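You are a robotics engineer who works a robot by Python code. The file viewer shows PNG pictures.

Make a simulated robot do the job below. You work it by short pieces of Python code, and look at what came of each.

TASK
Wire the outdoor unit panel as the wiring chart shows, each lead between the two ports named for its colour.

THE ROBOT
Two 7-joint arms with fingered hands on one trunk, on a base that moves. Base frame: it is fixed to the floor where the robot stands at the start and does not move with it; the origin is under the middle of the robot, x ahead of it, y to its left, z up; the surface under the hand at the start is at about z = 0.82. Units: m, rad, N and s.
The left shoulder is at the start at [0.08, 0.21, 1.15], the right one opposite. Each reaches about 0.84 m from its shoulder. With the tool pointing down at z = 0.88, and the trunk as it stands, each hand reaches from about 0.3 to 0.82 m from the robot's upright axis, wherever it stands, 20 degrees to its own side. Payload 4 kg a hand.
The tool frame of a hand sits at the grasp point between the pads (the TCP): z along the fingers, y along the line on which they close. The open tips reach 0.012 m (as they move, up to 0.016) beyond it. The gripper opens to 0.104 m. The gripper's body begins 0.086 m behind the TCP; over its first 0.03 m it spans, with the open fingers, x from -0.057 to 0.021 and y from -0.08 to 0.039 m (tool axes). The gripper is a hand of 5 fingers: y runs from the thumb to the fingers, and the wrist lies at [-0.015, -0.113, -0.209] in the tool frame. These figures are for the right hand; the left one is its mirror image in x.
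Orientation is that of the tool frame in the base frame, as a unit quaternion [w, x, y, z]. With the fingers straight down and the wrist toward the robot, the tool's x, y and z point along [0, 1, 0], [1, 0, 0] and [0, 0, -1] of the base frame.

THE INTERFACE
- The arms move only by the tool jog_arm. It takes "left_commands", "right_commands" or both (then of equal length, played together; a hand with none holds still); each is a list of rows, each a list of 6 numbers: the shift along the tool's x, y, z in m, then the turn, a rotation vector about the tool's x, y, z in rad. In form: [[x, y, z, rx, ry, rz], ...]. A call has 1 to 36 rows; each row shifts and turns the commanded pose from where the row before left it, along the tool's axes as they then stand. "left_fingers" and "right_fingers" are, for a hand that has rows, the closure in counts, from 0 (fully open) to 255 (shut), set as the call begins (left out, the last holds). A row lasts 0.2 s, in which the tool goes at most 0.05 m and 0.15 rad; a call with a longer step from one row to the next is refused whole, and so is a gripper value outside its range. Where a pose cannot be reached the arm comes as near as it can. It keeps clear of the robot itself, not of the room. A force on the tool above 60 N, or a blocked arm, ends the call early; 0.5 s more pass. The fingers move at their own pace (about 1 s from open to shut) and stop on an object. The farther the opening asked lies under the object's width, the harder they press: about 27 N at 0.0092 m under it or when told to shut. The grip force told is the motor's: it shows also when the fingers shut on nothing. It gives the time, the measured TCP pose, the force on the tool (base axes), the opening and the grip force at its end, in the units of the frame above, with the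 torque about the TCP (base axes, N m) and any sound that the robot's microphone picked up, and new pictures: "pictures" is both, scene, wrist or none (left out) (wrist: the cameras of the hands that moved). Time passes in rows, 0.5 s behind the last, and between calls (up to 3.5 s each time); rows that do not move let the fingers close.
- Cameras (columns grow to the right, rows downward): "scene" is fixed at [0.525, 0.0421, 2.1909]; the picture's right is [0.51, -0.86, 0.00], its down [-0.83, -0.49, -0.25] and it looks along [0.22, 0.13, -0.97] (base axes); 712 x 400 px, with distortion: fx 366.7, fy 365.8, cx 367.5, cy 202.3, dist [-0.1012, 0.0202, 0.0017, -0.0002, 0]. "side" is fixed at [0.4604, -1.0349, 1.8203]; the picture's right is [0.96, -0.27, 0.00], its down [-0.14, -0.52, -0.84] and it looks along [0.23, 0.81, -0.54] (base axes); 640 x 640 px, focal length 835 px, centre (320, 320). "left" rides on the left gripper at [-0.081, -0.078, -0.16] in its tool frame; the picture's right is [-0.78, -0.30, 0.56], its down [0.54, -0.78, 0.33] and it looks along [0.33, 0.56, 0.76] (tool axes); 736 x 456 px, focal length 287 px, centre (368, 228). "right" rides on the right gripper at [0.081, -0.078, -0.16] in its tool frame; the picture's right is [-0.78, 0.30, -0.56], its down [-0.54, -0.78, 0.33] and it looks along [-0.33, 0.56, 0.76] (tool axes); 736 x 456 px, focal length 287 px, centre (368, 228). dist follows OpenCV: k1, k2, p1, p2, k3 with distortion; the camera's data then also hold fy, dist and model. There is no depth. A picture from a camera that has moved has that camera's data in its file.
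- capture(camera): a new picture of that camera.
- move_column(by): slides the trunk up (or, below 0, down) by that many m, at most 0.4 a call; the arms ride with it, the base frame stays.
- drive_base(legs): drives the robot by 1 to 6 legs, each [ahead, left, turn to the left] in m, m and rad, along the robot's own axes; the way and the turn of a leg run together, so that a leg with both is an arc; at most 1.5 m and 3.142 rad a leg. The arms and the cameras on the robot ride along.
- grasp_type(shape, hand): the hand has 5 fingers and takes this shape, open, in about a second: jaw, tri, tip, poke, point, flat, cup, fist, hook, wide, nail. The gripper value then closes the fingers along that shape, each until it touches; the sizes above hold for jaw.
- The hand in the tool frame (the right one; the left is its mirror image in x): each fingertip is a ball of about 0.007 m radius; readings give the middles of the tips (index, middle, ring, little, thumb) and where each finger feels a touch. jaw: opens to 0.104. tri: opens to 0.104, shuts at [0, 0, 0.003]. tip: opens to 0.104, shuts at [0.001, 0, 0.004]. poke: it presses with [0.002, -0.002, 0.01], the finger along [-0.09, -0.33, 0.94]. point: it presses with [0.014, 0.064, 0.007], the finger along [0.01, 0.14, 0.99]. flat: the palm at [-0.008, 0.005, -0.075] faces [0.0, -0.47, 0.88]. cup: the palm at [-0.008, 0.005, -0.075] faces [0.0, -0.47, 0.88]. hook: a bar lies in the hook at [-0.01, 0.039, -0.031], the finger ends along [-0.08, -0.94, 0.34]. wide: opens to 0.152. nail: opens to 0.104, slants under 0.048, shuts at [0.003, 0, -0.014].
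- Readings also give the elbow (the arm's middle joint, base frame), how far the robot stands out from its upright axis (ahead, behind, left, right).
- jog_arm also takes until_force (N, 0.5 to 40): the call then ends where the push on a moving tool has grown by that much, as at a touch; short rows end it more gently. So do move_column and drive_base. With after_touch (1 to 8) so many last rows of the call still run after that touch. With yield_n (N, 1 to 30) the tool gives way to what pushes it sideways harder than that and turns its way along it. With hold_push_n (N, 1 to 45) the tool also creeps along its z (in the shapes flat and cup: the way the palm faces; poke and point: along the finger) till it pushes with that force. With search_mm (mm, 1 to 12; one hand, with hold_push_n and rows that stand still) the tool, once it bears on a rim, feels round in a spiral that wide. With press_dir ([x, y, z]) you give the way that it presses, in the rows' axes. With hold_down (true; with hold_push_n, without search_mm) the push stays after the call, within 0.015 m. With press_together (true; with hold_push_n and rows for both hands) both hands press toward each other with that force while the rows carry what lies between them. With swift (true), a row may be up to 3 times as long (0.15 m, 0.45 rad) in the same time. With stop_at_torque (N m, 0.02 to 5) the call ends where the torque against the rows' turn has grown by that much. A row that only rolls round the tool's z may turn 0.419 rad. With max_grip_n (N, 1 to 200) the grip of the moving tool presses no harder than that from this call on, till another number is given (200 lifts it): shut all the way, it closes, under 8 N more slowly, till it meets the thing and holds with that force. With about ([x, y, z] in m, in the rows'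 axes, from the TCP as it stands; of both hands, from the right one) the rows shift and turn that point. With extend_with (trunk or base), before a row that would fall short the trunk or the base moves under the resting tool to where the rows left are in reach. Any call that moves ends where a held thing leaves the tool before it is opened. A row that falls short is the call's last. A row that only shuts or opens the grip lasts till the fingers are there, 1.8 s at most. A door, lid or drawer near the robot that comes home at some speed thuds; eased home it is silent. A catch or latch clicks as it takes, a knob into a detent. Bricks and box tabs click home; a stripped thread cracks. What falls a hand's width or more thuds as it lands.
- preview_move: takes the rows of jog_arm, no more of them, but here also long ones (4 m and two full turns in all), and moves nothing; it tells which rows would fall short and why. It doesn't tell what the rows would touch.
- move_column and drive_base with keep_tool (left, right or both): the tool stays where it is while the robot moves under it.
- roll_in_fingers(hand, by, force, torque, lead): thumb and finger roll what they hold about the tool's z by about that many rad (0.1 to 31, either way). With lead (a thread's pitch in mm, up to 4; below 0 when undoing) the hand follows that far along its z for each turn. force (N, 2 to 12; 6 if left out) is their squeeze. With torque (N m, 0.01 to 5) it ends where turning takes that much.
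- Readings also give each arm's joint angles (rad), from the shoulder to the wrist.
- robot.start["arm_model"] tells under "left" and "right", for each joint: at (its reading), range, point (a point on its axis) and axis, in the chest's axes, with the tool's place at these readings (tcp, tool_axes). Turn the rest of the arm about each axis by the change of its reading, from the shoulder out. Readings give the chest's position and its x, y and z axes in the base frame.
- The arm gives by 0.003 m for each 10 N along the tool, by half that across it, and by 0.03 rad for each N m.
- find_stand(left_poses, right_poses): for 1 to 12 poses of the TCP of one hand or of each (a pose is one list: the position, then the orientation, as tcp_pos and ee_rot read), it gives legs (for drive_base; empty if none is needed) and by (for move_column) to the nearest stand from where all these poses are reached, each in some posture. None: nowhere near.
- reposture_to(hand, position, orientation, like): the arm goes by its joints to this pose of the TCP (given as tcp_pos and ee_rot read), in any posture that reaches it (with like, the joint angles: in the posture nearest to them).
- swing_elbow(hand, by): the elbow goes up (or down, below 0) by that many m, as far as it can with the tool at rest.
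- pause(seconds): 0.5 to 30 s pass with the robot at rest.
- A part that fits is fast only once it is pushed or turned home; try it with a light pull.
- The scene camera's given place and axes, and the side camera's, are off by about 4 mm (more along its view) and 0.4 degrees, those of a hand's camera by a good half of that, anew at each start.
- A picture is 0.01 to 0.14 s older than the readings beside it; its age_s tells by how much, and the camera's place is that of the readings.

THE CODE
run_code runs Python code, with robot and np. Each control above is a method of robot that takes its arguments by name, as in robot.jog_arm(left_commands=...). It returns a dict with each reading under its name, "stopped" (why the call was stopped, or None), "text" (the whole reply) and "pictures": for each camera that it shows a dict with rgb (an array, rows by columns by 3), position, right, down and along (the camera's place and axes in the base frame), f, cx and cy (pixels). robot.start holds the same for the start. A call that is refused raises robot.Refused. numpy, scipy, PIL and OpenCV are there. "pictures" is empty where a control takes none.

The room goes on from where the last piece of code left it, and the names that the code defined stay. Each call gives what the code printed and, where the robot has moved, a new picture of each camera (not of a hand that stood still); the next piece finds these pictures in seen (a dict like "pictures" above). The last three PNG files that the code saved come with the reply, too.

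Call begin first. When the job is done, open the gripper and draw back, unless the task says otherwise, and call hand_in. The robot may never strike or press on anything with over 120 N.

Request:
begin()

```text
The code runs in /workdir/runs/start0.
clock: 0.0
left_tcp_pos: [0.4801, 0.3164, 0.9927]
left_ee_rot: [0.0, 0.707, 0.707, -0.002]
left_wrist_force: [-0.1, 0.0, -0.2]
left_torque: [0.0, -0.01, 0.02]
left_gripper_width: 0.104
left_gripper_force: 0.1
left_shape: jaw
left_fingertips: [[-0.006, 0.0579, 0.004], [0.0111, 0.0592, 0.0038], [0.0281, 0.0595, 0.0004], [0.0435, 0.0572, -0.0191], [0.0007, -0.0591, 0.002]]
left_joint angles: [0.66, 0.813, -0.311, 1.916, 0.494, -2.009, 0.002]
left_elbow: [0.237, 0.3396, 0.9309]
right_tcp_pos: [0.5822, -0.1024, 0.9999]
right_ee_rot: [0.0, 0.707, 0.707, 0.0]
right_wrist_force: [-0.3, -0.2, 0.2]
right_torque: [-0.04, -0.02, -0.02]
right_gripper_width: 0.1033
right_gripper_force: 0.1
right_shape: jaw
right_fingertips: [[0.0062, 0.0582, 0.0024], [-0.0107, 0.0587, 0.0036], [-0.0284, 0.0591, 0.0], [-0.043, 0.0567, -0.0189], [0.0001, -0.0594, 0.0029]]
right_joint angles: [-0.368, 0.956, 0.194, 1.548, -0.29, -1.833, 0.031]
right_elbow: [0.2976, -0.1227, 0.9617]
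trunk travel left (down, up): [-0.525, 0.315]
robot x, y, heading: [0.0031, -0.0005, 0.003]
stands out: [0.659, 0.27, 0.406, 0.292]
chest position: [0.0027, 0.0004, 1.1497]
chest axes: [[1.0, 0.0, -0.0028], [0.0, 1.0, -0.0009], [0.0028, 0.0009, 1.0]]
at 0 s; pictures: scene, right, left, side
```

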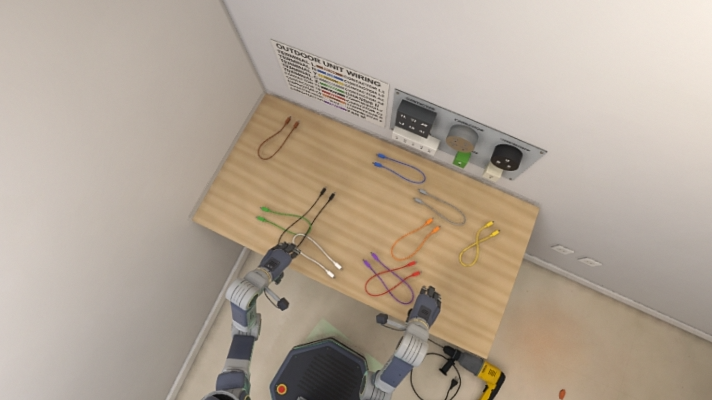

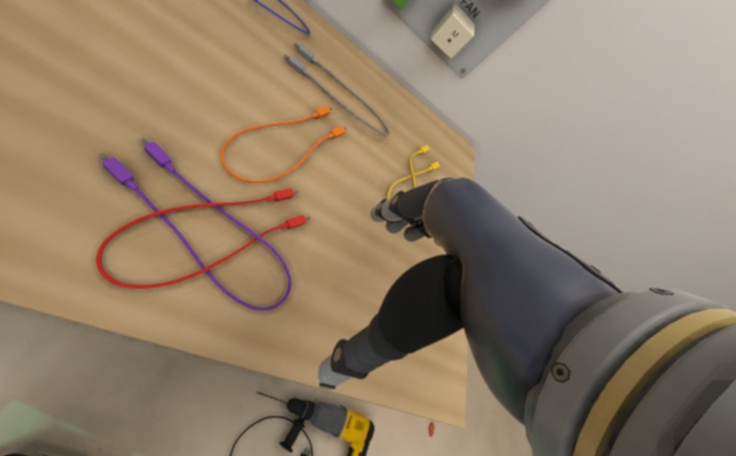

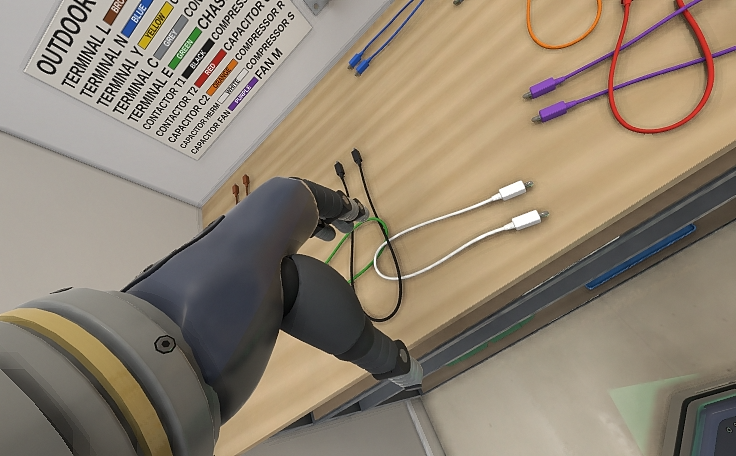

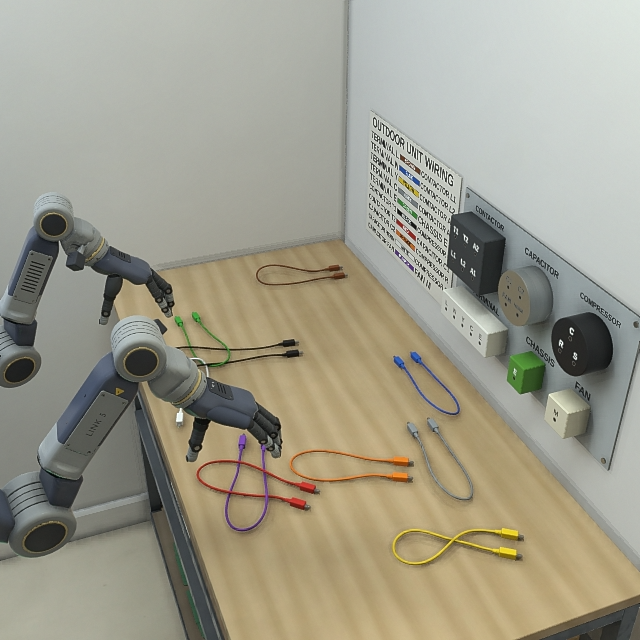

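```python
import numpy as np, cv2, os
from PIL import Image
print(os.getcwd())
print(robot.start.keys())
for k,v in robot.start['pictures'].items():
    print(k, {kk:(vv if kk!='rgb' else vv.shape) for kk,vv in v.items()})
print(robot.start['arm_model'])
def save(img,name,scale=1,box=None):
    im=Image.fromarray(img)
    if box: im=im.crop(box)
    if scale!=1: im=im.resize((int(im.width*scale),int(im.height*scale)),Image.LANCZOS)
    im.save(name)
P=robot.start['pictures']
save(P['side']['rgb'],'a.png',3.5,(350,90,640,480))
save(P['scene']['rgb'],'b.png',4,(250,20,570,220))
save(P['left']['rgb'],'c.png',3,(0,0,400,220))
```

```text
/workdir/runs/start0
dict_keys(['stopped', 'text', 'clock', 'left_tcp_pos', 'left_ee_rot', 'left_wrist_force', 'left_torque', 'left_gripper_width', 'left_gripper_force', 'left_shape', 'left_fingertips', 'left_joint angles', 'left_elbow', 'right_tcp_pos', 'right_ee_rot', 'right_wrist_force', 'right_torque', 'right_gripper_width', 'right_gripper_force', 'right_shape', 'right_fingertips', 'right_joint angles', 'right_elbow', 'trunk travel left (down, up)', 'robot x, y, heading', 'stands out', 'chest position', 'chest axes', 'pictures', 'arm_model'])
scene {'position': array([0.525 , 0.0421, 2.1909]), 'right': array([ 0.5069, -0.862 ,  0.    ]), 'down': array([-0.8343, -0.4905, -0.2518]), 'along': array([ 0.217 ,  0.1276, -0.9678]), 'f': 366.7, 'cx': 367.5, 'cy': 202.3, 'fy': 365.8, 'dist': array([-0.1012,  0.0202,  0.0017, -0.0002,  0.    ]), 'model': 'radial', 'age_s': 0.067, 'rgb': (400, 712, 3)}
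right {'position': array([ 0.5061, -0.0228,  1.1593]), 'right': array([ 0.2969, -0.7759,  0.5567]), 'down': array([-0.7769, -0.5352, -0.3317]), 'along': array([ 0.5552, -0.334 , -0.7616]), 'f': 287.4, 'cx': 368.0, 'cy': 228.0, 'age_s': 0.043, 'rgb': (456, 736, 3)}
left {'position': array([0.4017, 0.2373, 1.1536]), 'right': array([-0.2959, -0.7763, -0.5565]), 'down': array([-0.7763,  0.535 , -0.3334]), 'along': array([ 0.5566,  0.3334, -0.761 ]), 'f': 287.4, 'cx': 368.0, 'cy': 228.0, 'age_s': 0.024, 'rgb': (456, 736, 3)}
side {'position': array([ 0.4604, -1.0349,  1.8203]), 'right': array([ 0.9629, -0.27  ,  0.    ]), 'down': array([-0.1448, -0.5165, -0.844 ]), 'along': array([ 0.2279,  0.8126, -0.5364]), 'f': 834.6, 'cx': 320.0, 'cy': 320.0, 'age_s': 0.107, 'rgb': (640, 640, 3)}
{'left': {'at': [0.66008, 0.81402, -0.31049, 1.91724, 0.49393, -2.00818, 0.00157], 'range': [[-1.8675, 1.8675], [-1.15192, 2.16421], [-2.56563, 2.56563], [0.03491, 2.56563], [-2.86234, 2.86234], [-2.00713, 2.00713], [-3.00197, 3.00197]], 'point': [[0.0766, 0.2089, 0.0705], [0.0768, 0.209, 0.0005], [0.1286, 0.2492, -0.0611], [0.2356, 0.3397, -0.2188], [0.2646, 0.3301, -0.1256], [0.3594, 0.3296, 0.0551], [0.4017, 0.3297, -0.0006]], 'axis': [[-0.0028, -0.0009, 1.0], [0.6132, -0.79, 0.001], [-0.5763, -0.4464, 0.6846], [0.4187, -0.8806, -0.2218], [-0.4645, 0.0022, -0.8856], [-0.0013, -1.0, -0.0018], [-0.6055, -0.0006, 0.7959]], 'slides': [False, False, False, False, False, False, False], 'tcp': [0.4738, 0.3148, -0.1536], 'tool_axes': [[0.0, 1.0, 0.0008], [1.0, 0.0, 0.0046], [0.0046, 0.0008, -1.0]]}, 'right': {'at': [-0.36792, 0.95679, 0.19426, 1.54811, -0.28972, -1.83242, 0.03124], 'range': [[-1.8675, 1.8675], [-1.15192, 2.16421], [-2.56563, 2.56563], [0.03491, 2.56563], [-2.86234, 2.86234], [-2.00713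, 2.00713], [-3.00197, 3.00197]], 'point': [[0.0766, -0.2111, 0.0701], [0.0768, -0.211, 0.0001], [0.1455, -0.1845, -0.0515], [0.2941, -0.1231, -0.1881], [0.3379, -0.1262, -0.1004], [0.4627, -0.1202, 0.0609], [0.5051, -0.1202, 0.0052]], 'axis': [[0.0028, 0.0009, -1.0], [0.3596, -0.9331, 0.0002], [0.7642, 0.2944, -0.5738], [0.2496, -0.9554, -0.1579], [0.6119, 0.0292, 0.7904], [0.0248, -0.9995, 0.0178], [0.6053, 0.0009, -0.796]], 'slides': [False, False, False, False, False, False, False], 'tcp': [0.5771, -0.105, -0.1478], 'tool_axes': [[0.0001, 1.0, 0.0012], [1.0, -0.0001, 0.0044], [0.0044, 0.0012, -1.0]]}}
at 0 s; pictures: a.png, b.png, c.png
```

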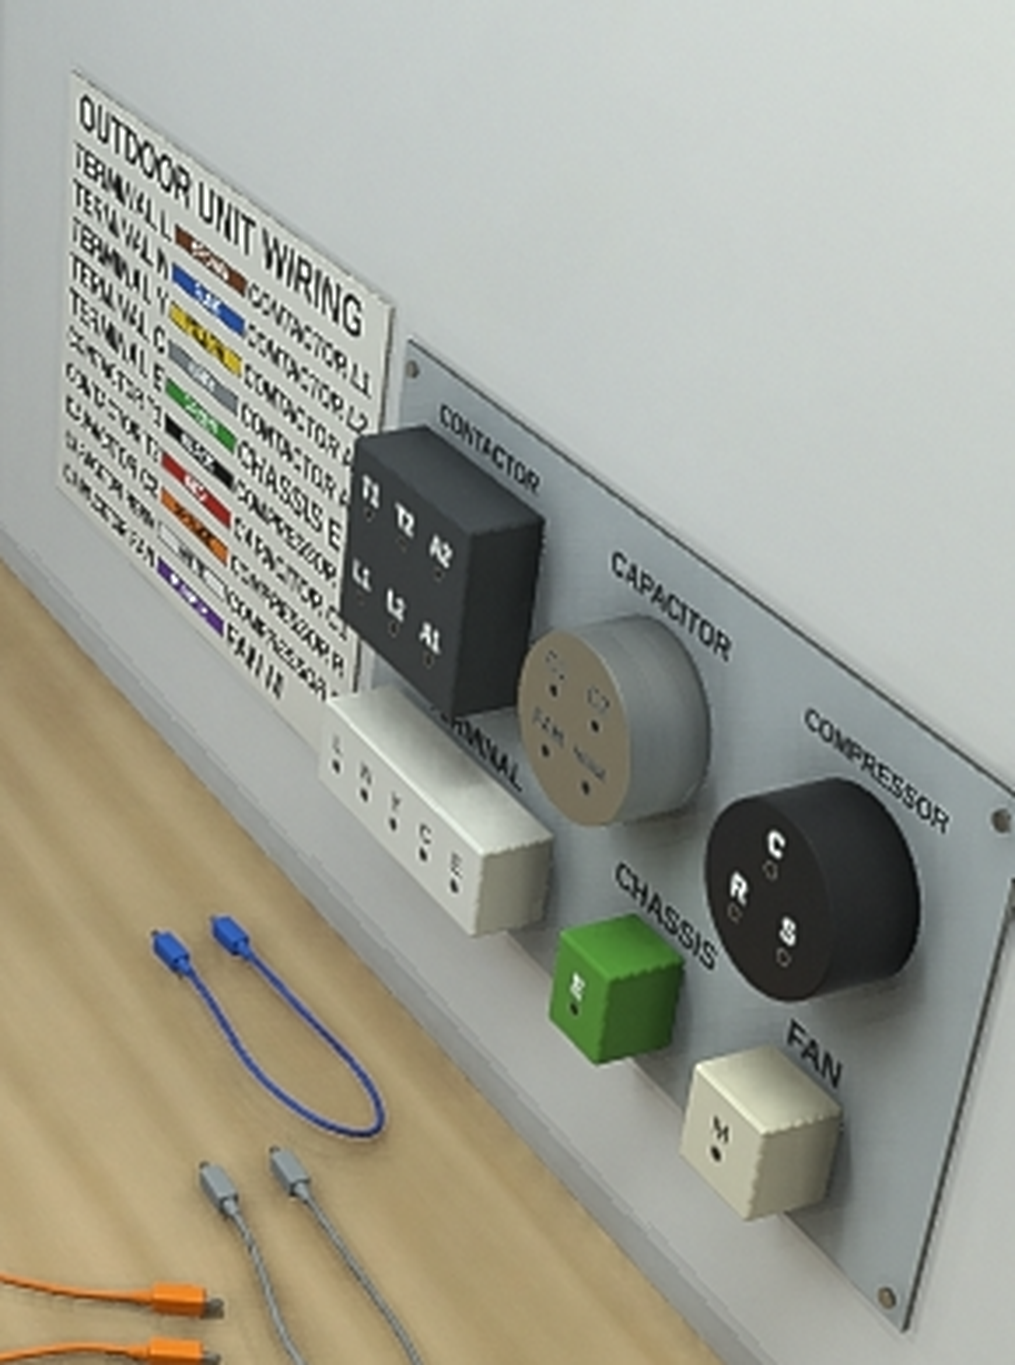

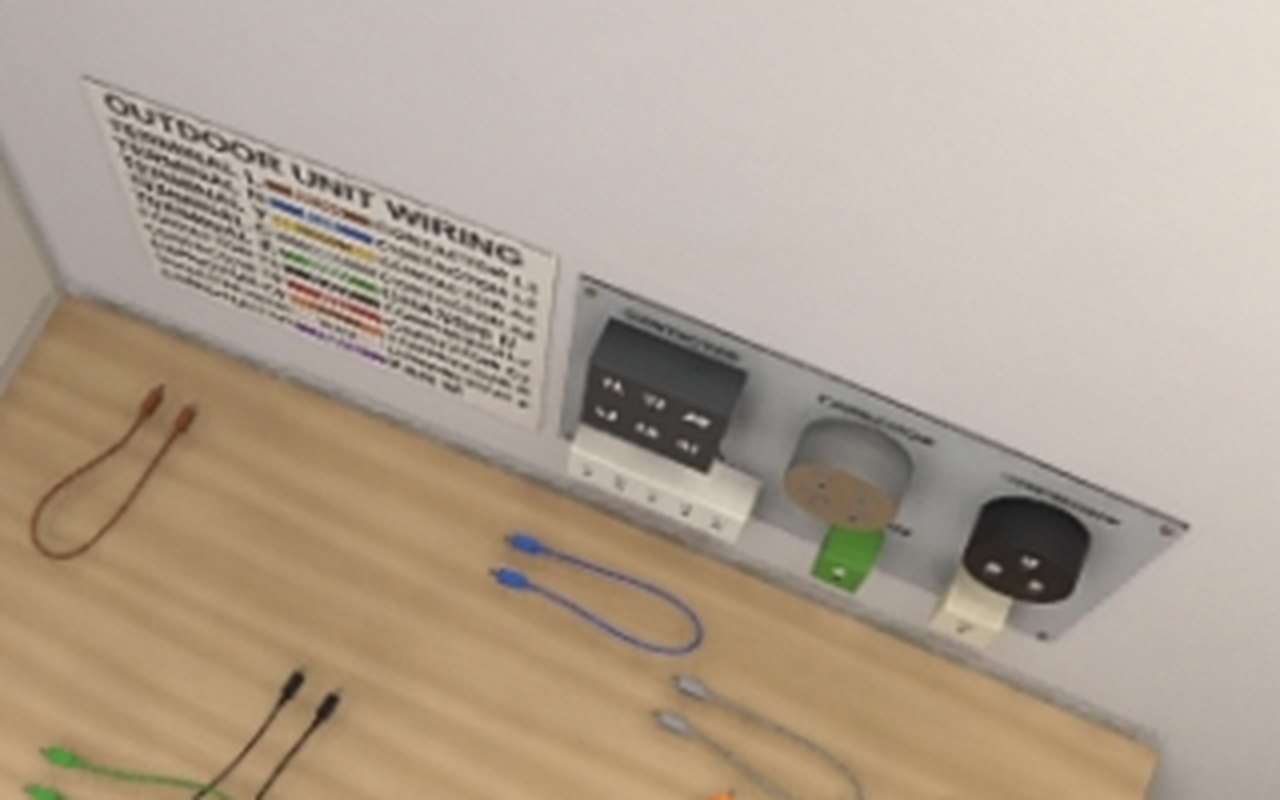

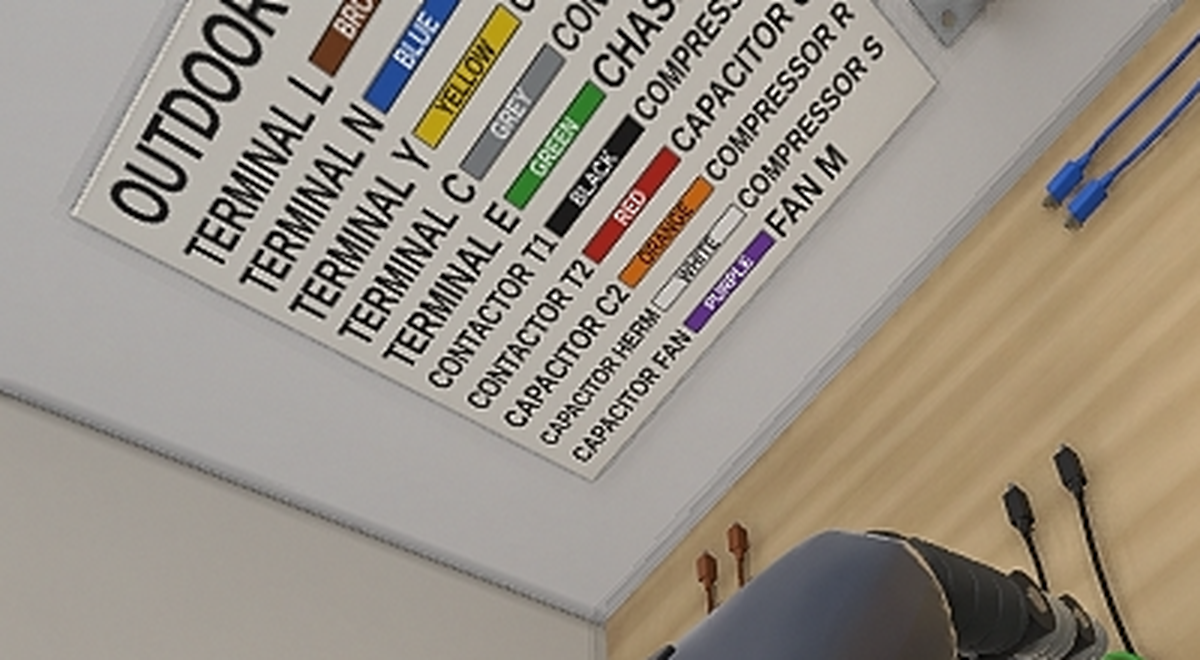

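```python
from scipy.spatial.transform import Rotation as Rot
from scipy.optimize import least_squares
np.set_printoptions(precision=4,suppress=True,linewidth=150)
def camR(c):
    R=np.array([c['right'],c['down'],c['along']],float)
    u,s,vt=np.linalg.svd(R); return u@vt
def ray(c,uv):
    K=np.array([[c['f'],0,c['cx']],[0,c.get('fy',c['f']),c['cy']],[0,0,1.]])
    if 'dist' in c:
        n=cv2.undistortPoints(np.array([[uv]],float),K,np.array(c['dist'],float))[0,0]
    else: n=np.array([(uv[0]-c['cx'])/c['f'],(uv[1]-c['cy'])/c.get('fy',c['f'])])
    d=camR(c).T@np.array([n[0],n[1],1.]); return np.array(c['position'],float),d/np.linalg.norm(d)
def proj(c,p):
    p=np.atleast_2d(np.array(p,float)); q=(camR(c)@(p-c['position']).T).T
    x=q[:,0]/q[:,2]; y=q[:,1]/q[:,2]
    if 'dist' in c:
        k1,k2,p1,p2,k3=c['dist']; r2=x*x+y*y; f=1+k1*r2+k2*r2*r2+k3*r2**3
        x,y=x*f+2*p1*x*y+p2*(r2+2*x*x), y*f+p1*(r2+2*y*y)+2*p2*x*y
    o=np.stack([c['f']*x+c['cx'],c.get('fy',c['f'])*y+c['cy']],1)
    return o[0] if len(o)==1 else o
def onplane(c,uv,ax,val):
    o,d=ray(c,uv); return o+d*(val-o[ax])/d[ax]
def tri(obs):
    A=np.zeros((3,3));b=np.zeros(3);rs=[]
    for c,uv in obs:
        o,d=ray(c,uv); M=np.eye(3)-np.outer(d,d); A+=M;b+=M@o; rs.append((o,M))
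    p=np.linalg.solve(A,b)
    return p,[round(float(np.linalg.norm(M@(p-o))),4) for o,M in rs]
sc,sd=P['scene'],P['side']
def S(u,v): return (350+u/3.5-0.5,90+v/3.5-0.5)
def B(u,v): return (250+u/4-0.5,20+v/4-0.5)
pairs={'L':((337,765),(585,476)),'E':((455,886),(716,529)),'chE':((574,1009),(836,582)),'M':((716,1153),(961,636)),'C1':((555,690),(821,485)),'C2':((596,725),(862,500)),'HERM':((586,787),(852,522)),'FAN':((546,750),(812,506)),
'panTL':((408,340),(583,275)),'panBR':((906,1330),(1052,642)),'chartTL':((73,70),(83,77)),'blue1':((228,933),(524,544)),'blue2':((170,950),(509,579)),'grey1':((289,1170),(690,688)),'grey2':((217,1185),(675,722))}
for k,(a,b) in pairs.items(): print(k,*tri([(sd,S(*a)),(sc,B(*b))]))
# top-down rectified
def rect(c,z,x0,x1,y0,y1,res=0.001):
    xs=np.arange(x1,x0,-res); ys=np.arange(y1,y0,-res)
    X,Y=np.meshgrid(xs,ys,indexing='ij')
    uv=proj(c,np.stack([X.ravel(),Y.ravel(),np.full(X.size,z)],1)).reshape(*X.shape,2).astype(np.float32)
    return cv2.remap(c['rgb'],uv[...,0],uv[...,1],cv2.INTER_CUBIC)
def gridded(img,x1,y1,res,step=0.1):
    img=img.copy();H,W=img.shape[:2]
    for x in np.arange(np.floor(x1/step)*step,x1-H*res,-step):
        r=int(round((x1-x)/res)); cv2.line(img,(0,r),(12,r),(255,0,0),1); cv2.putText(img,'%.2f'%x,(14,r+4),0,0.45,(255,0,0),1)
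    for y in np.arange(np.floor(y1/step)*step,y1-W*res,-step):
        r=int(round((y1-y)/res)); cv2.line(img,(r,0),(r,12),(255,0,0),1); cv2.putText(img,'%.2f'%y,(r-18,26),0,0.45,(255,0,0),1)
    return img
save(gridded(rect(sc,0.825,0.35,1.2,-0.5,1.0),1.2,1.0,0.001),'a.png')
save(gridded(rect(sd,0.825,0.35,1.2,-0.5,1.0),1.2,1.0,0.001),'b.png')
```

```text
L [1.0662 0.2365 0.9635] [0.006, 0.006]
E [1.0804 0.1092 0.9625] [0.0049, 0.0049]
chE [ 1.0898 -0.0078  0.9638] [0.0048, 0.0048]
M [ 1.1012 -0.1278  0.9648] [0.0045, 0.0045]
C1 [1.0875 0.046  1.1158] [0.0036, 0.0036]
C2 [1.0923 0.0118 1.1155] [0.0029, 0.0029]
HERM [1.089  0.0091 1.0827] [0.0042, 0.0042]
FAN [1.0848 0.0439 1.0834] [0.0047, 0.0047]
panTL [1.1105 0.2846 1.1944] [0.0028, 0.0028]
panBR [ 1.1607 -0.211   0.916 ] [0.0024, 0.0024]
chartTL [1.0675 0.7248 1.2043] [0.0054, 0.0054]
blue1 [1.026  0.2738 0.8327] [0.0042, 0.0042]
blue2 [0.9872 0.2681 0.8315] [0.0047, 0.0047]
grey1 [0.978  0.0608 0.8329] [0.0042, 0.0042]
grey2 [0.938  0.0574 0.8351] [0.0024, 0.0024]
at 0 s; pictures: a.png, b.png
```

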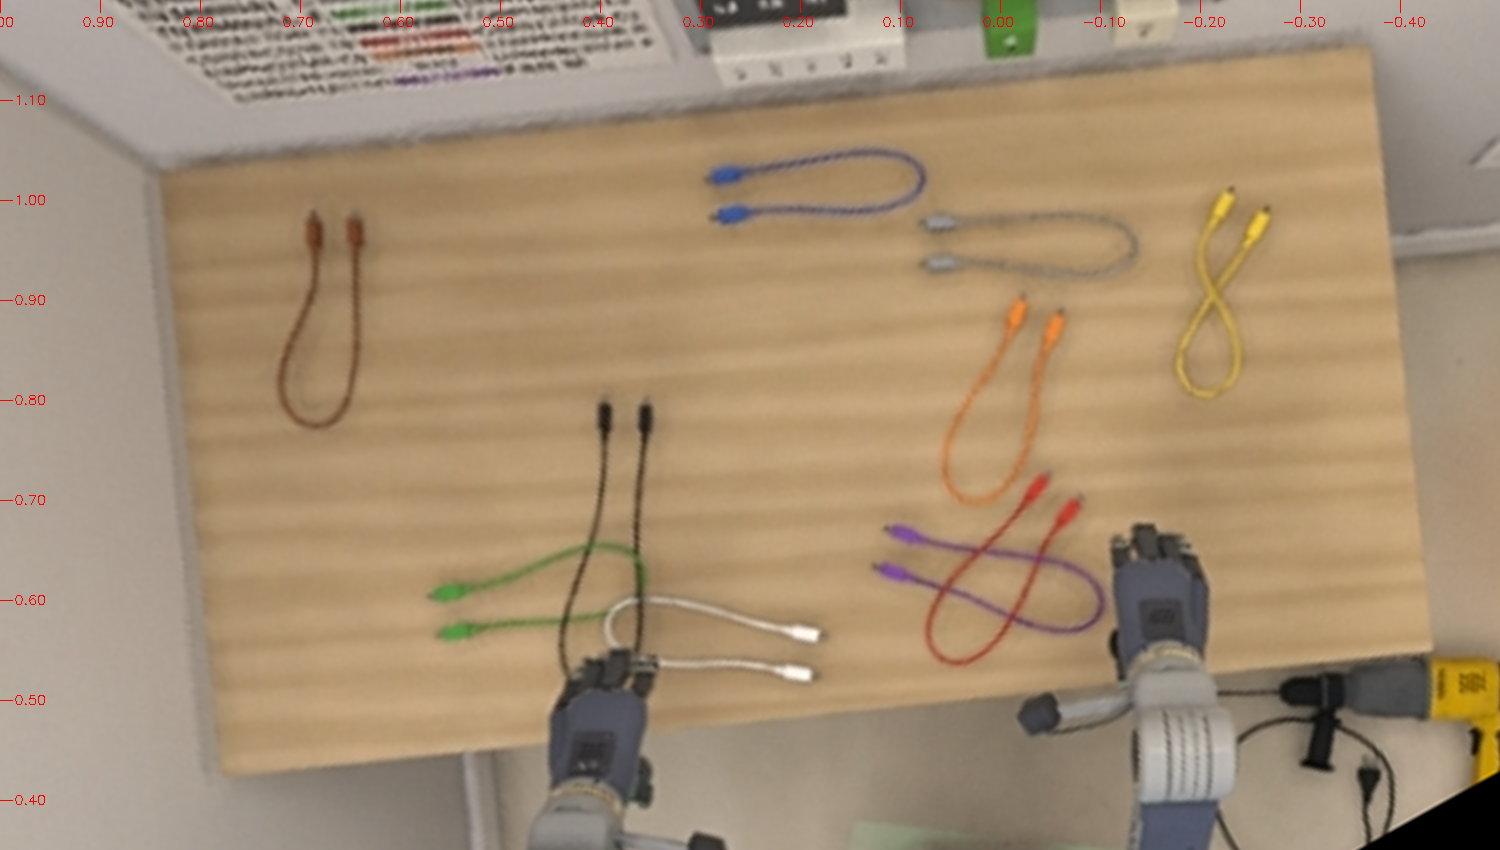

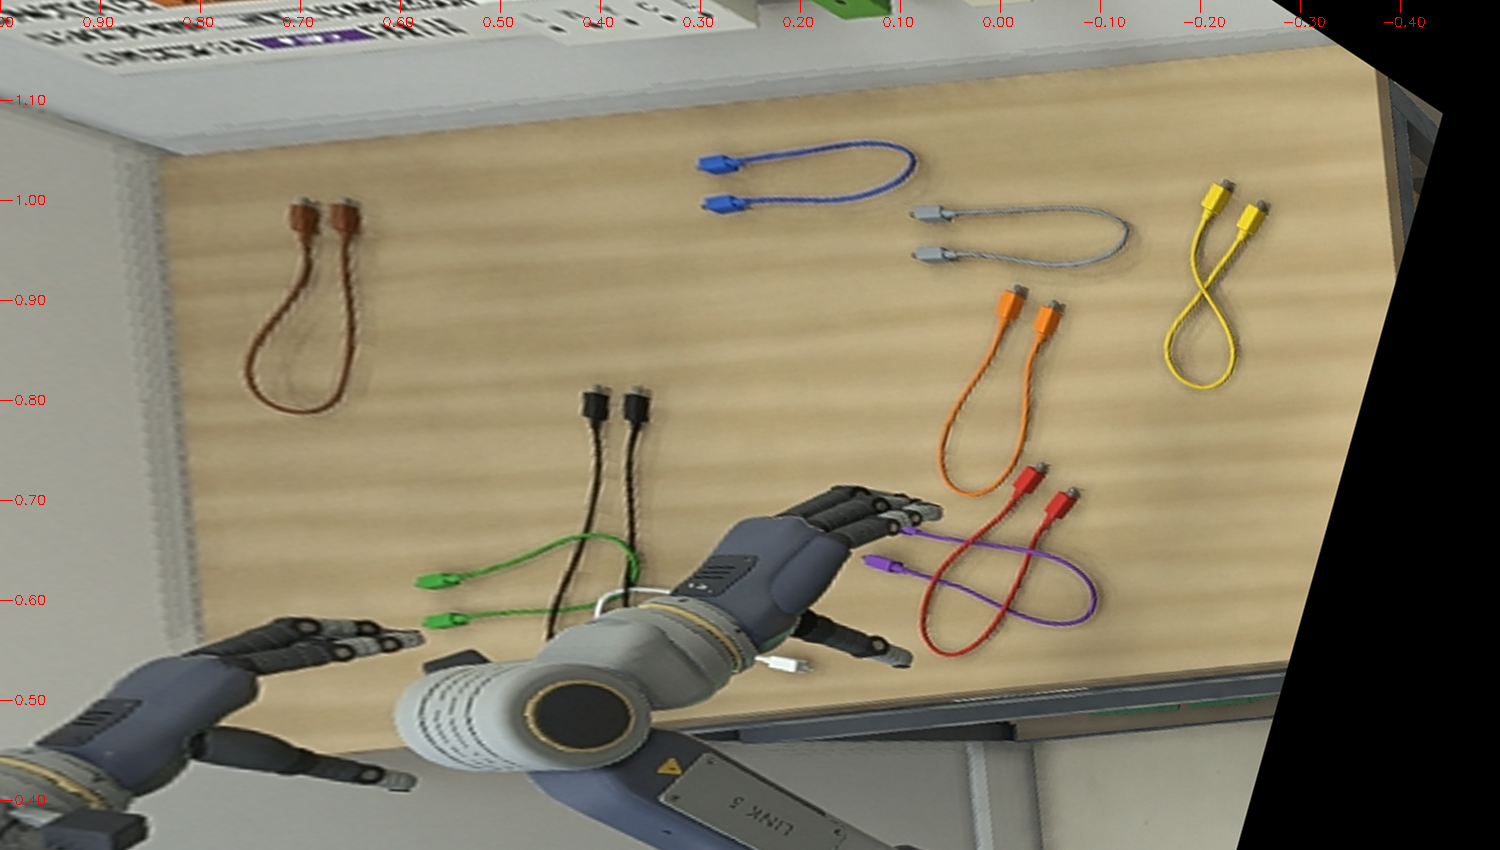

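```python
import time
ST=dict(robot.start)
def upd(r):
    for k,v in r.items():
        if k!='pictures': ST[k]=v
    return r
def q2R(q): return Rot.from_quat([q[1],q[2],q[3],q[0]]).as_matrix()
def R2q(R):
    q=Rot.from_matrix(R).as_quat(); return [float(q[3]),float(q[0]),float(q[1]),float(q[2])]
def pose(h): return np.array(ST[h+'_tcp_pos'],float),q2R(ST[h+'_ee_rot'])
def rows_between(p0,R0,p1,R1,step=0.04,rstep=0.12,n=None):
    rv=Rot.from_matrix(R0.T@R1).as_rotvec()
    if n is None: n=max(1,int(np.ceil(np.linalg.norm(p1-p0)/step)),int(np.ceil(np.linalg.norm(rv)/rstep)))
    rows=[];R=R0.copy();dR=Rot.from_rotvec(rv/n).as_matrix()
    for i in range(n):
        rows.append([float(x) for x in list(R.T@(p1-p0)/n)+list(rv/n)]); R=R@dR
    return rows
r=upd(robot.grasp_type(shape='tip',hand='right')); print(r['text'])
r=upd(robot.grasp_type(shape='nail',hand='left')); print(r['left_fingertips'])
Z=[0,0,0,0,0,0]
for c in [128,180,200,220,255]:
    r=upd(robot.jog_arm(left_commands=[Z]*3,right_commands=[Z]*3,left_fingers=c,right_fingers=c))
    print(c,r['clock']); print(' tip ',r['right_gripper_width'],r['right_fingertips']); print(' nail',r['left_gripper_width'],r['left_fingertips'])
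print(r['text'])
```

```text
clock: 0.9
left_tcp_pos: [0.4803, 0.3168, 0.9929]
left_ee_rot: [0.0, 0.707, 0.707, -0.002]
left_wrist_force: [0.0, 0.2, 1.0]
left_torque: [0.01, 0.03, -0.02]
left_gripper_width: 0.104
left_gripper_force: 0.0
left_shape: jaw
left_fingertips: [[-0.006, 0.0579, 0.004], [0.0111, 0.0592, 0.0038], [0.0281, 0.0595, 0.0004], [0.0435, 0.0572, -0.0191], [0.0007, -0.0591, 0.002]]
left_joint angles: [0.66, 0.815, -0.309, 1.915, 0.496, -2.009, 0.002]
left_elbow: [0.2367, 0.3432, 0.9329]
right_tcp_pos: [0.5824, -0.1021, 1.0004]
right_ee_rot: [0.0, 0.707, 0.707, -0.001]
right_wrist_force: [0.2, 0.9, 0.3]
right_torque: [0.04, -0.04, 0.01]
right_gripper_width: 0.1031
right_gripper_force: 0.0
right_shape: tip
right_fingertips: [[0.0018, 0.0582, 0.003], [-0.0079, -0.0043, -0.0419], [-0.0245, -0.0087, -0.0496], [-0.0369, -0.0094, -0.0564], [0.0001, -0.0594, 0.0029]]
right_joint angles: [-0.368, 0.96, 0.194, 1.545, -0.291, -1.833, 0.031]
right_elbow: [0.2963, -0.1229, 0.9645]
trunk travel left (down, up): [-0.525, 0.315]
robot x, y, heading: [0.0031, -0.0005, 0.003]
stands out: [0.65, 0.27, 0.406, 0.292]
chest position: [0.0027, 0.0004, 1.1497]
chest axes: [[1.0, 0.0, -0.0028], [0.0, 1.0, -0.0009], [0.0028, 0.0009, 1.0]]
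[[-0.0018, 0.0585, 0.0026], [0.0093, -0.0044, -0.042], [0.0258, -0.0068, -0.0516], [0.0375, -0.0094, -0.0563], [0.0007, -0.0591, 0.002]]
128 4.3
 tip  0.051 [[-0.0001, 0.0331, 0.0042], [-0.0081, -0.0036, -0.0471], [-0.0254, -0.0064, -0.0548], [-0.0361, -0.0078, -0.0625], [0.0002, -0.0343, 0.0027]]
 nail 0.0524 [[-0.0003, 0.0329, -0.0115], [0.0092, -0.0045, -0.0466], [0.0247, -0.0073, -0.0563], [0.0361, -0.008, -0.062], [0.0002, -0.0334, -0.0117]]
180 6.0
 tip  0.0281 [[0.0, 0.0227, 0.0037], [-0.0081, -0.0036, -0.0471], [-0.0254, -0.0064, -0.0548], [-0.0368, -0.0082, -0.0626], [0.0003, -0.0233, 0.0029]]
 nail 0.0304 [[-0.0022, 0.0222, -0.0142], [0.0092, -0.0045, -0.0466], [0.0247, -0.0068, -0.0546], [0.0361, -0.008, -0.062], [-0.0028, -0.0224, -0.0157]]
200 7.2
 tip  0.0212 [[0.0, 0.0191, 0.0035], [-0.0081, -0.0036, -0.0471], [-0.0254, -0.0064, -0.0548], [-0.0357, -0.0084, -0.061], [0.0002, -0.0191, 0.0029]]
 nail 0.0224 [[-0.0017, 0.018, -0.0129], [0.0092, -0.0045, -0.0466], [0.0247, -0.0068, -0.0546], [0.0361, -0.008, -0.062], [-0.0019, -0.019, -0.0147]]
220 8.6
 tip  0.0114 [[0.0018, 0.0144, 0.0036], [-0.0081, -0.0036, -0.0471], [-0.0246, -0.0072, -0.0563], [-0.0369, -0.0076, -0.0621], [0.0001, -0.0154, 0.0031]]
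 nail 0.0141 [[-0.0032, 0.0137, -0.0139], [0.0092, -0.0045, -0.0466], [0.0247, -0.0068, -0.0546], [0.0365, -0.008, -0.0618], [-0.0021, -0.0148, -0.0147]]
255 10.2
 tip  0.0 [[0.0029, 0.0024, 0.0039], [-0.0083, -0.0023, -0.0563], [-0.0251, -0.0068, -0.0627], [-0.036, -0.007, -0.069], [-0.0035, -0.0043, 0.0025]]
 nail 0.0001 [[-0.0049, 0.0038, -0.0147], [0.0088, -0.0037, -0.0519], [0.0247, -0.0074, -0.0596], [0.0362, -0.008, -0.0658], [-0.0018, -0.0066, -0.0155]]
clock: 10.2
left_tcp_pos: [0.4777, 0.3147, 0.9932]
left_ee_rot: [0.0, 0.707, 0.707, -0.002]
left_wrist_force: [-0.5, -0.1, -0.8]
left_mean force: [0.17, 0.09, 0.13]
left_torque: [0.02, -0.02, 0.01]
left_gripper_width: 0.0001
left_gripper_force: 26.9
left_shape: nail
left_fingertips: [[-0.0049, 0.0038, -0.0147], [0.0088, -0.0037, -0.0519], [0.0247, -0.0074, -0.0596], [0.0362, -0.008, -0.0658], [-0.0018, -0.0066, -0.0155]]
left_joint angles: [0.658, 0.813, -0.311, 1.92, 0.494, -2.012, 0.005]
left_elbow: [0.239, 0.3376, 0.9316]
right_tcp_pos: [0.5819, -0.1038, 0.9992]
right_ee_rot: [0.0, 0.707, 0.707, -0.001]
right_wrist_force: [0.5, 0.6, -0.7]
right_mean force: [-0.1, -0.3, -0.02]
right_torque: [-0.02, -0.02, -0.01]
right_gripper_width: 0.0
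right_gripper_force: 26.7
right_shape: tip
right_fingertips: [[0.0029, 0.0024, 0.0039], [-0.0083, -0.0023, -0.0563], [-0.0251, -0.0068, -0.0627], [-0.036, -0.007, -0.069], [-0.0035, -0.0043, 0.0025]]
right_joint angles: [-0.367, 0.958, 0.194, 1.55, -0.29, -1.838, 0.028]
right_elbow: [0.2965, -0.1234, 0.9602]
left joints allow a turn about the tool's z of: [2.443, -1.396]
right joints allow a turn about the tool's z of: [1.92, -2.094]
trunk travel left (down, up): [-0.525, 0.315]
robot x, y, heading: [0.0031, -0.0005, 0.003]
stands out: [0.625, 0.27, 0.406, 0.292]
chest position: [0.0027, 0.0004, 1.1497]
chest axes: [[1.0, 0.0, -0.0028], [0.0, 1.0, -0.0009], [0.0028, 0.0009, 1.0]]
at 10 s; pictures: scene, right, left, side
```

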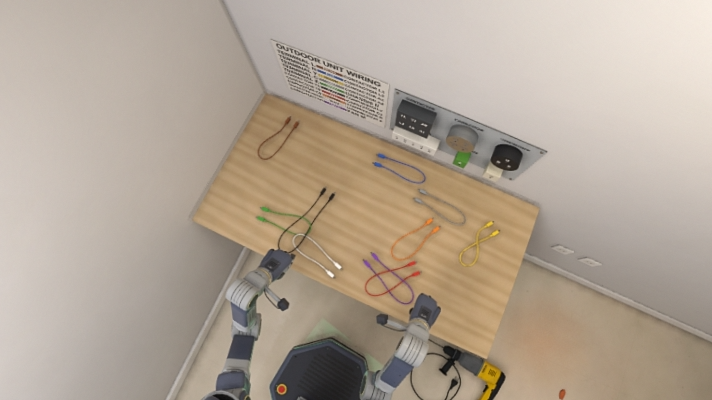

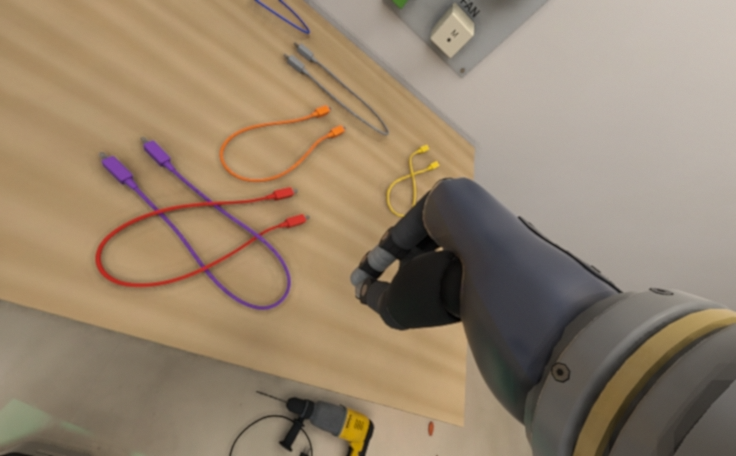

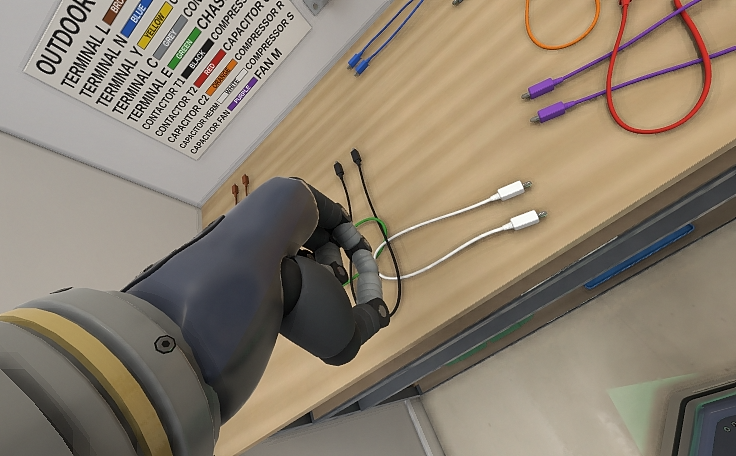

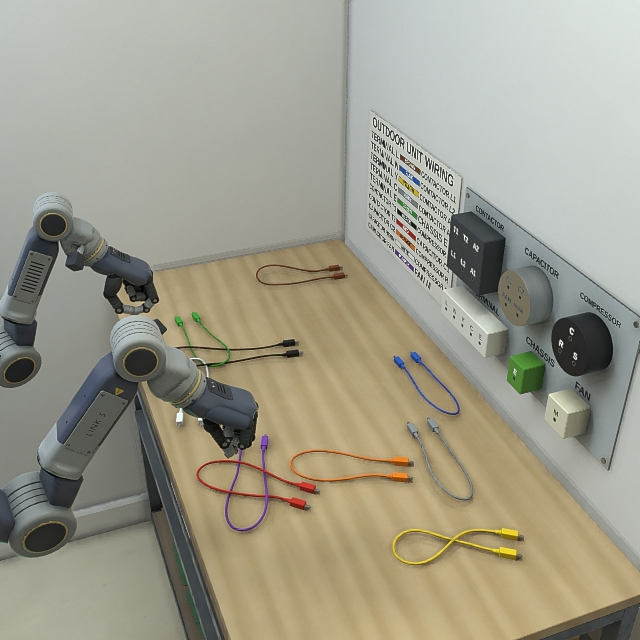

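```python
sc=seen['scene']
a=gridded(rect(sc,0.0,-0.4,1.0,-1.0,1.1,0.002),1.0,1.1,0.002,0.2)
b=gridded(rect(sc,0.3,-0.4,1.0,-1.0,1.1,0.002),1.0,1.1,0.002,0.2)
save(a,'a.png'); 
save(sc['rgb'],'b.png',4,(220,280,540,400))
save(seen['left']['rgb'],'c.png',3,(380,120,736,456))
AM=robot.start['arm_model']
def fk(h,q,full=False):
    m=AM[h]; R=np.eye(3); t=np.zeros(3); pts=[];axs=[]
    for i in range(7):
        p=np.array(m['point'][i]);ax=np.array(m['axis'][i]);ax=ax/np.linalg.norm(ax)
        pts.append(R@p+t);axs.append(R@ax)
        Ri=Rot.from_rotvec(ax*(q[i]-m['at'][i])).as_matrix()
        t=t+R@(p-Ri@p); R=R@Ri
    T=np.array(m['tool_axes']).T; u,s,vt=np.linalg.svd(T);T=u@vt
    if full: return R@np.array(m['tcp'])+t,R@T,np.array(pts),np.array(axs)
    return R@np.array(m['tcp'])+t,R@T
for h in ['left','right']:
    p,R=fk(h,ST[h+'_joint angles']); C=np.array(ST['chest axes']).T
    print(C@p+ST['chest position'],ST[h+'_tcp_pos'])
    p,R,pts,axs=fk(h,np.zeros(7),True); print(p,R,pts,axs,sep='\n')
```

```text
[0.4752 0.3137 0.9942] [0.4777, 0.3147, 0.9932]
[ 0.0437  0.1948 -0.835 ]
[[ 0.      0.8003 -0.5996]
 [ 1.      0.0005  0.0007]
 [ 0.0009 -0.5996 -0.8003]]
[[ 0.0766  0.2089  0.0705]
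 [ 0.0768  0.209   0.0005]
 [ 0.0771  0.2091 -0.0895]
 [ 0.0576  0.2092 -0.2995]
 [ 0.0778  0.2094 -0.3955]
 [ 0.0784  0.2095 -0.5996]
 [ 0.0785  0.2096 -0.6695]]
[[-0.0028 -0.0009  1.    ]
 [-0.     -1.     -0.0009]
 [-0.0028 -0.0009  1.    ]
 [-0.0001 -1.     -0.0009]
 [-0.0028 -0.0009  1.    ]
 [-0.0001 -1.     -0.0009]
 [-0.0028 -0.0009  1.    ]]
[ 0.5784 -0.1054  1.0009] [0.5819, -0.1038, 0.9992]
[ 0.0438 -0.1952 -0.8354]
[[ 0.0001  0.8002 -0.5997]
 [ 1.      0.0005  0.0009]
 [ 0.001  -0.5997 -0.8002]]
[[ 0.0766 -0.2111  0.0701]
 [ 0.0768 -0.211   0.0001]
 [ 0.077  -0.2109 -0.0898]
 [ 0.0576 -0.2107 -0.2999]
 [ 0.0778 -0.2106 -0.3959]
 [ 0.0784 -0.2104 -0.5999]
 [ 0.0786 -0.2104 -0.6699]]
[[ 0.0028  0.0009 -1.    ]
 [-0.0001 -1.     -0.0009]
 [ 0.0027  0.0009 -1.    ]
 [-0.     -1.     -0.001 ]
 [ 0.0027  0.0009 -1.    ]
 [-0.     -1.     -0.001 ]
 [ 0.0026  0.001  -1.    ]]
at 10 s; pictures: a.png, b.png, c.png
```

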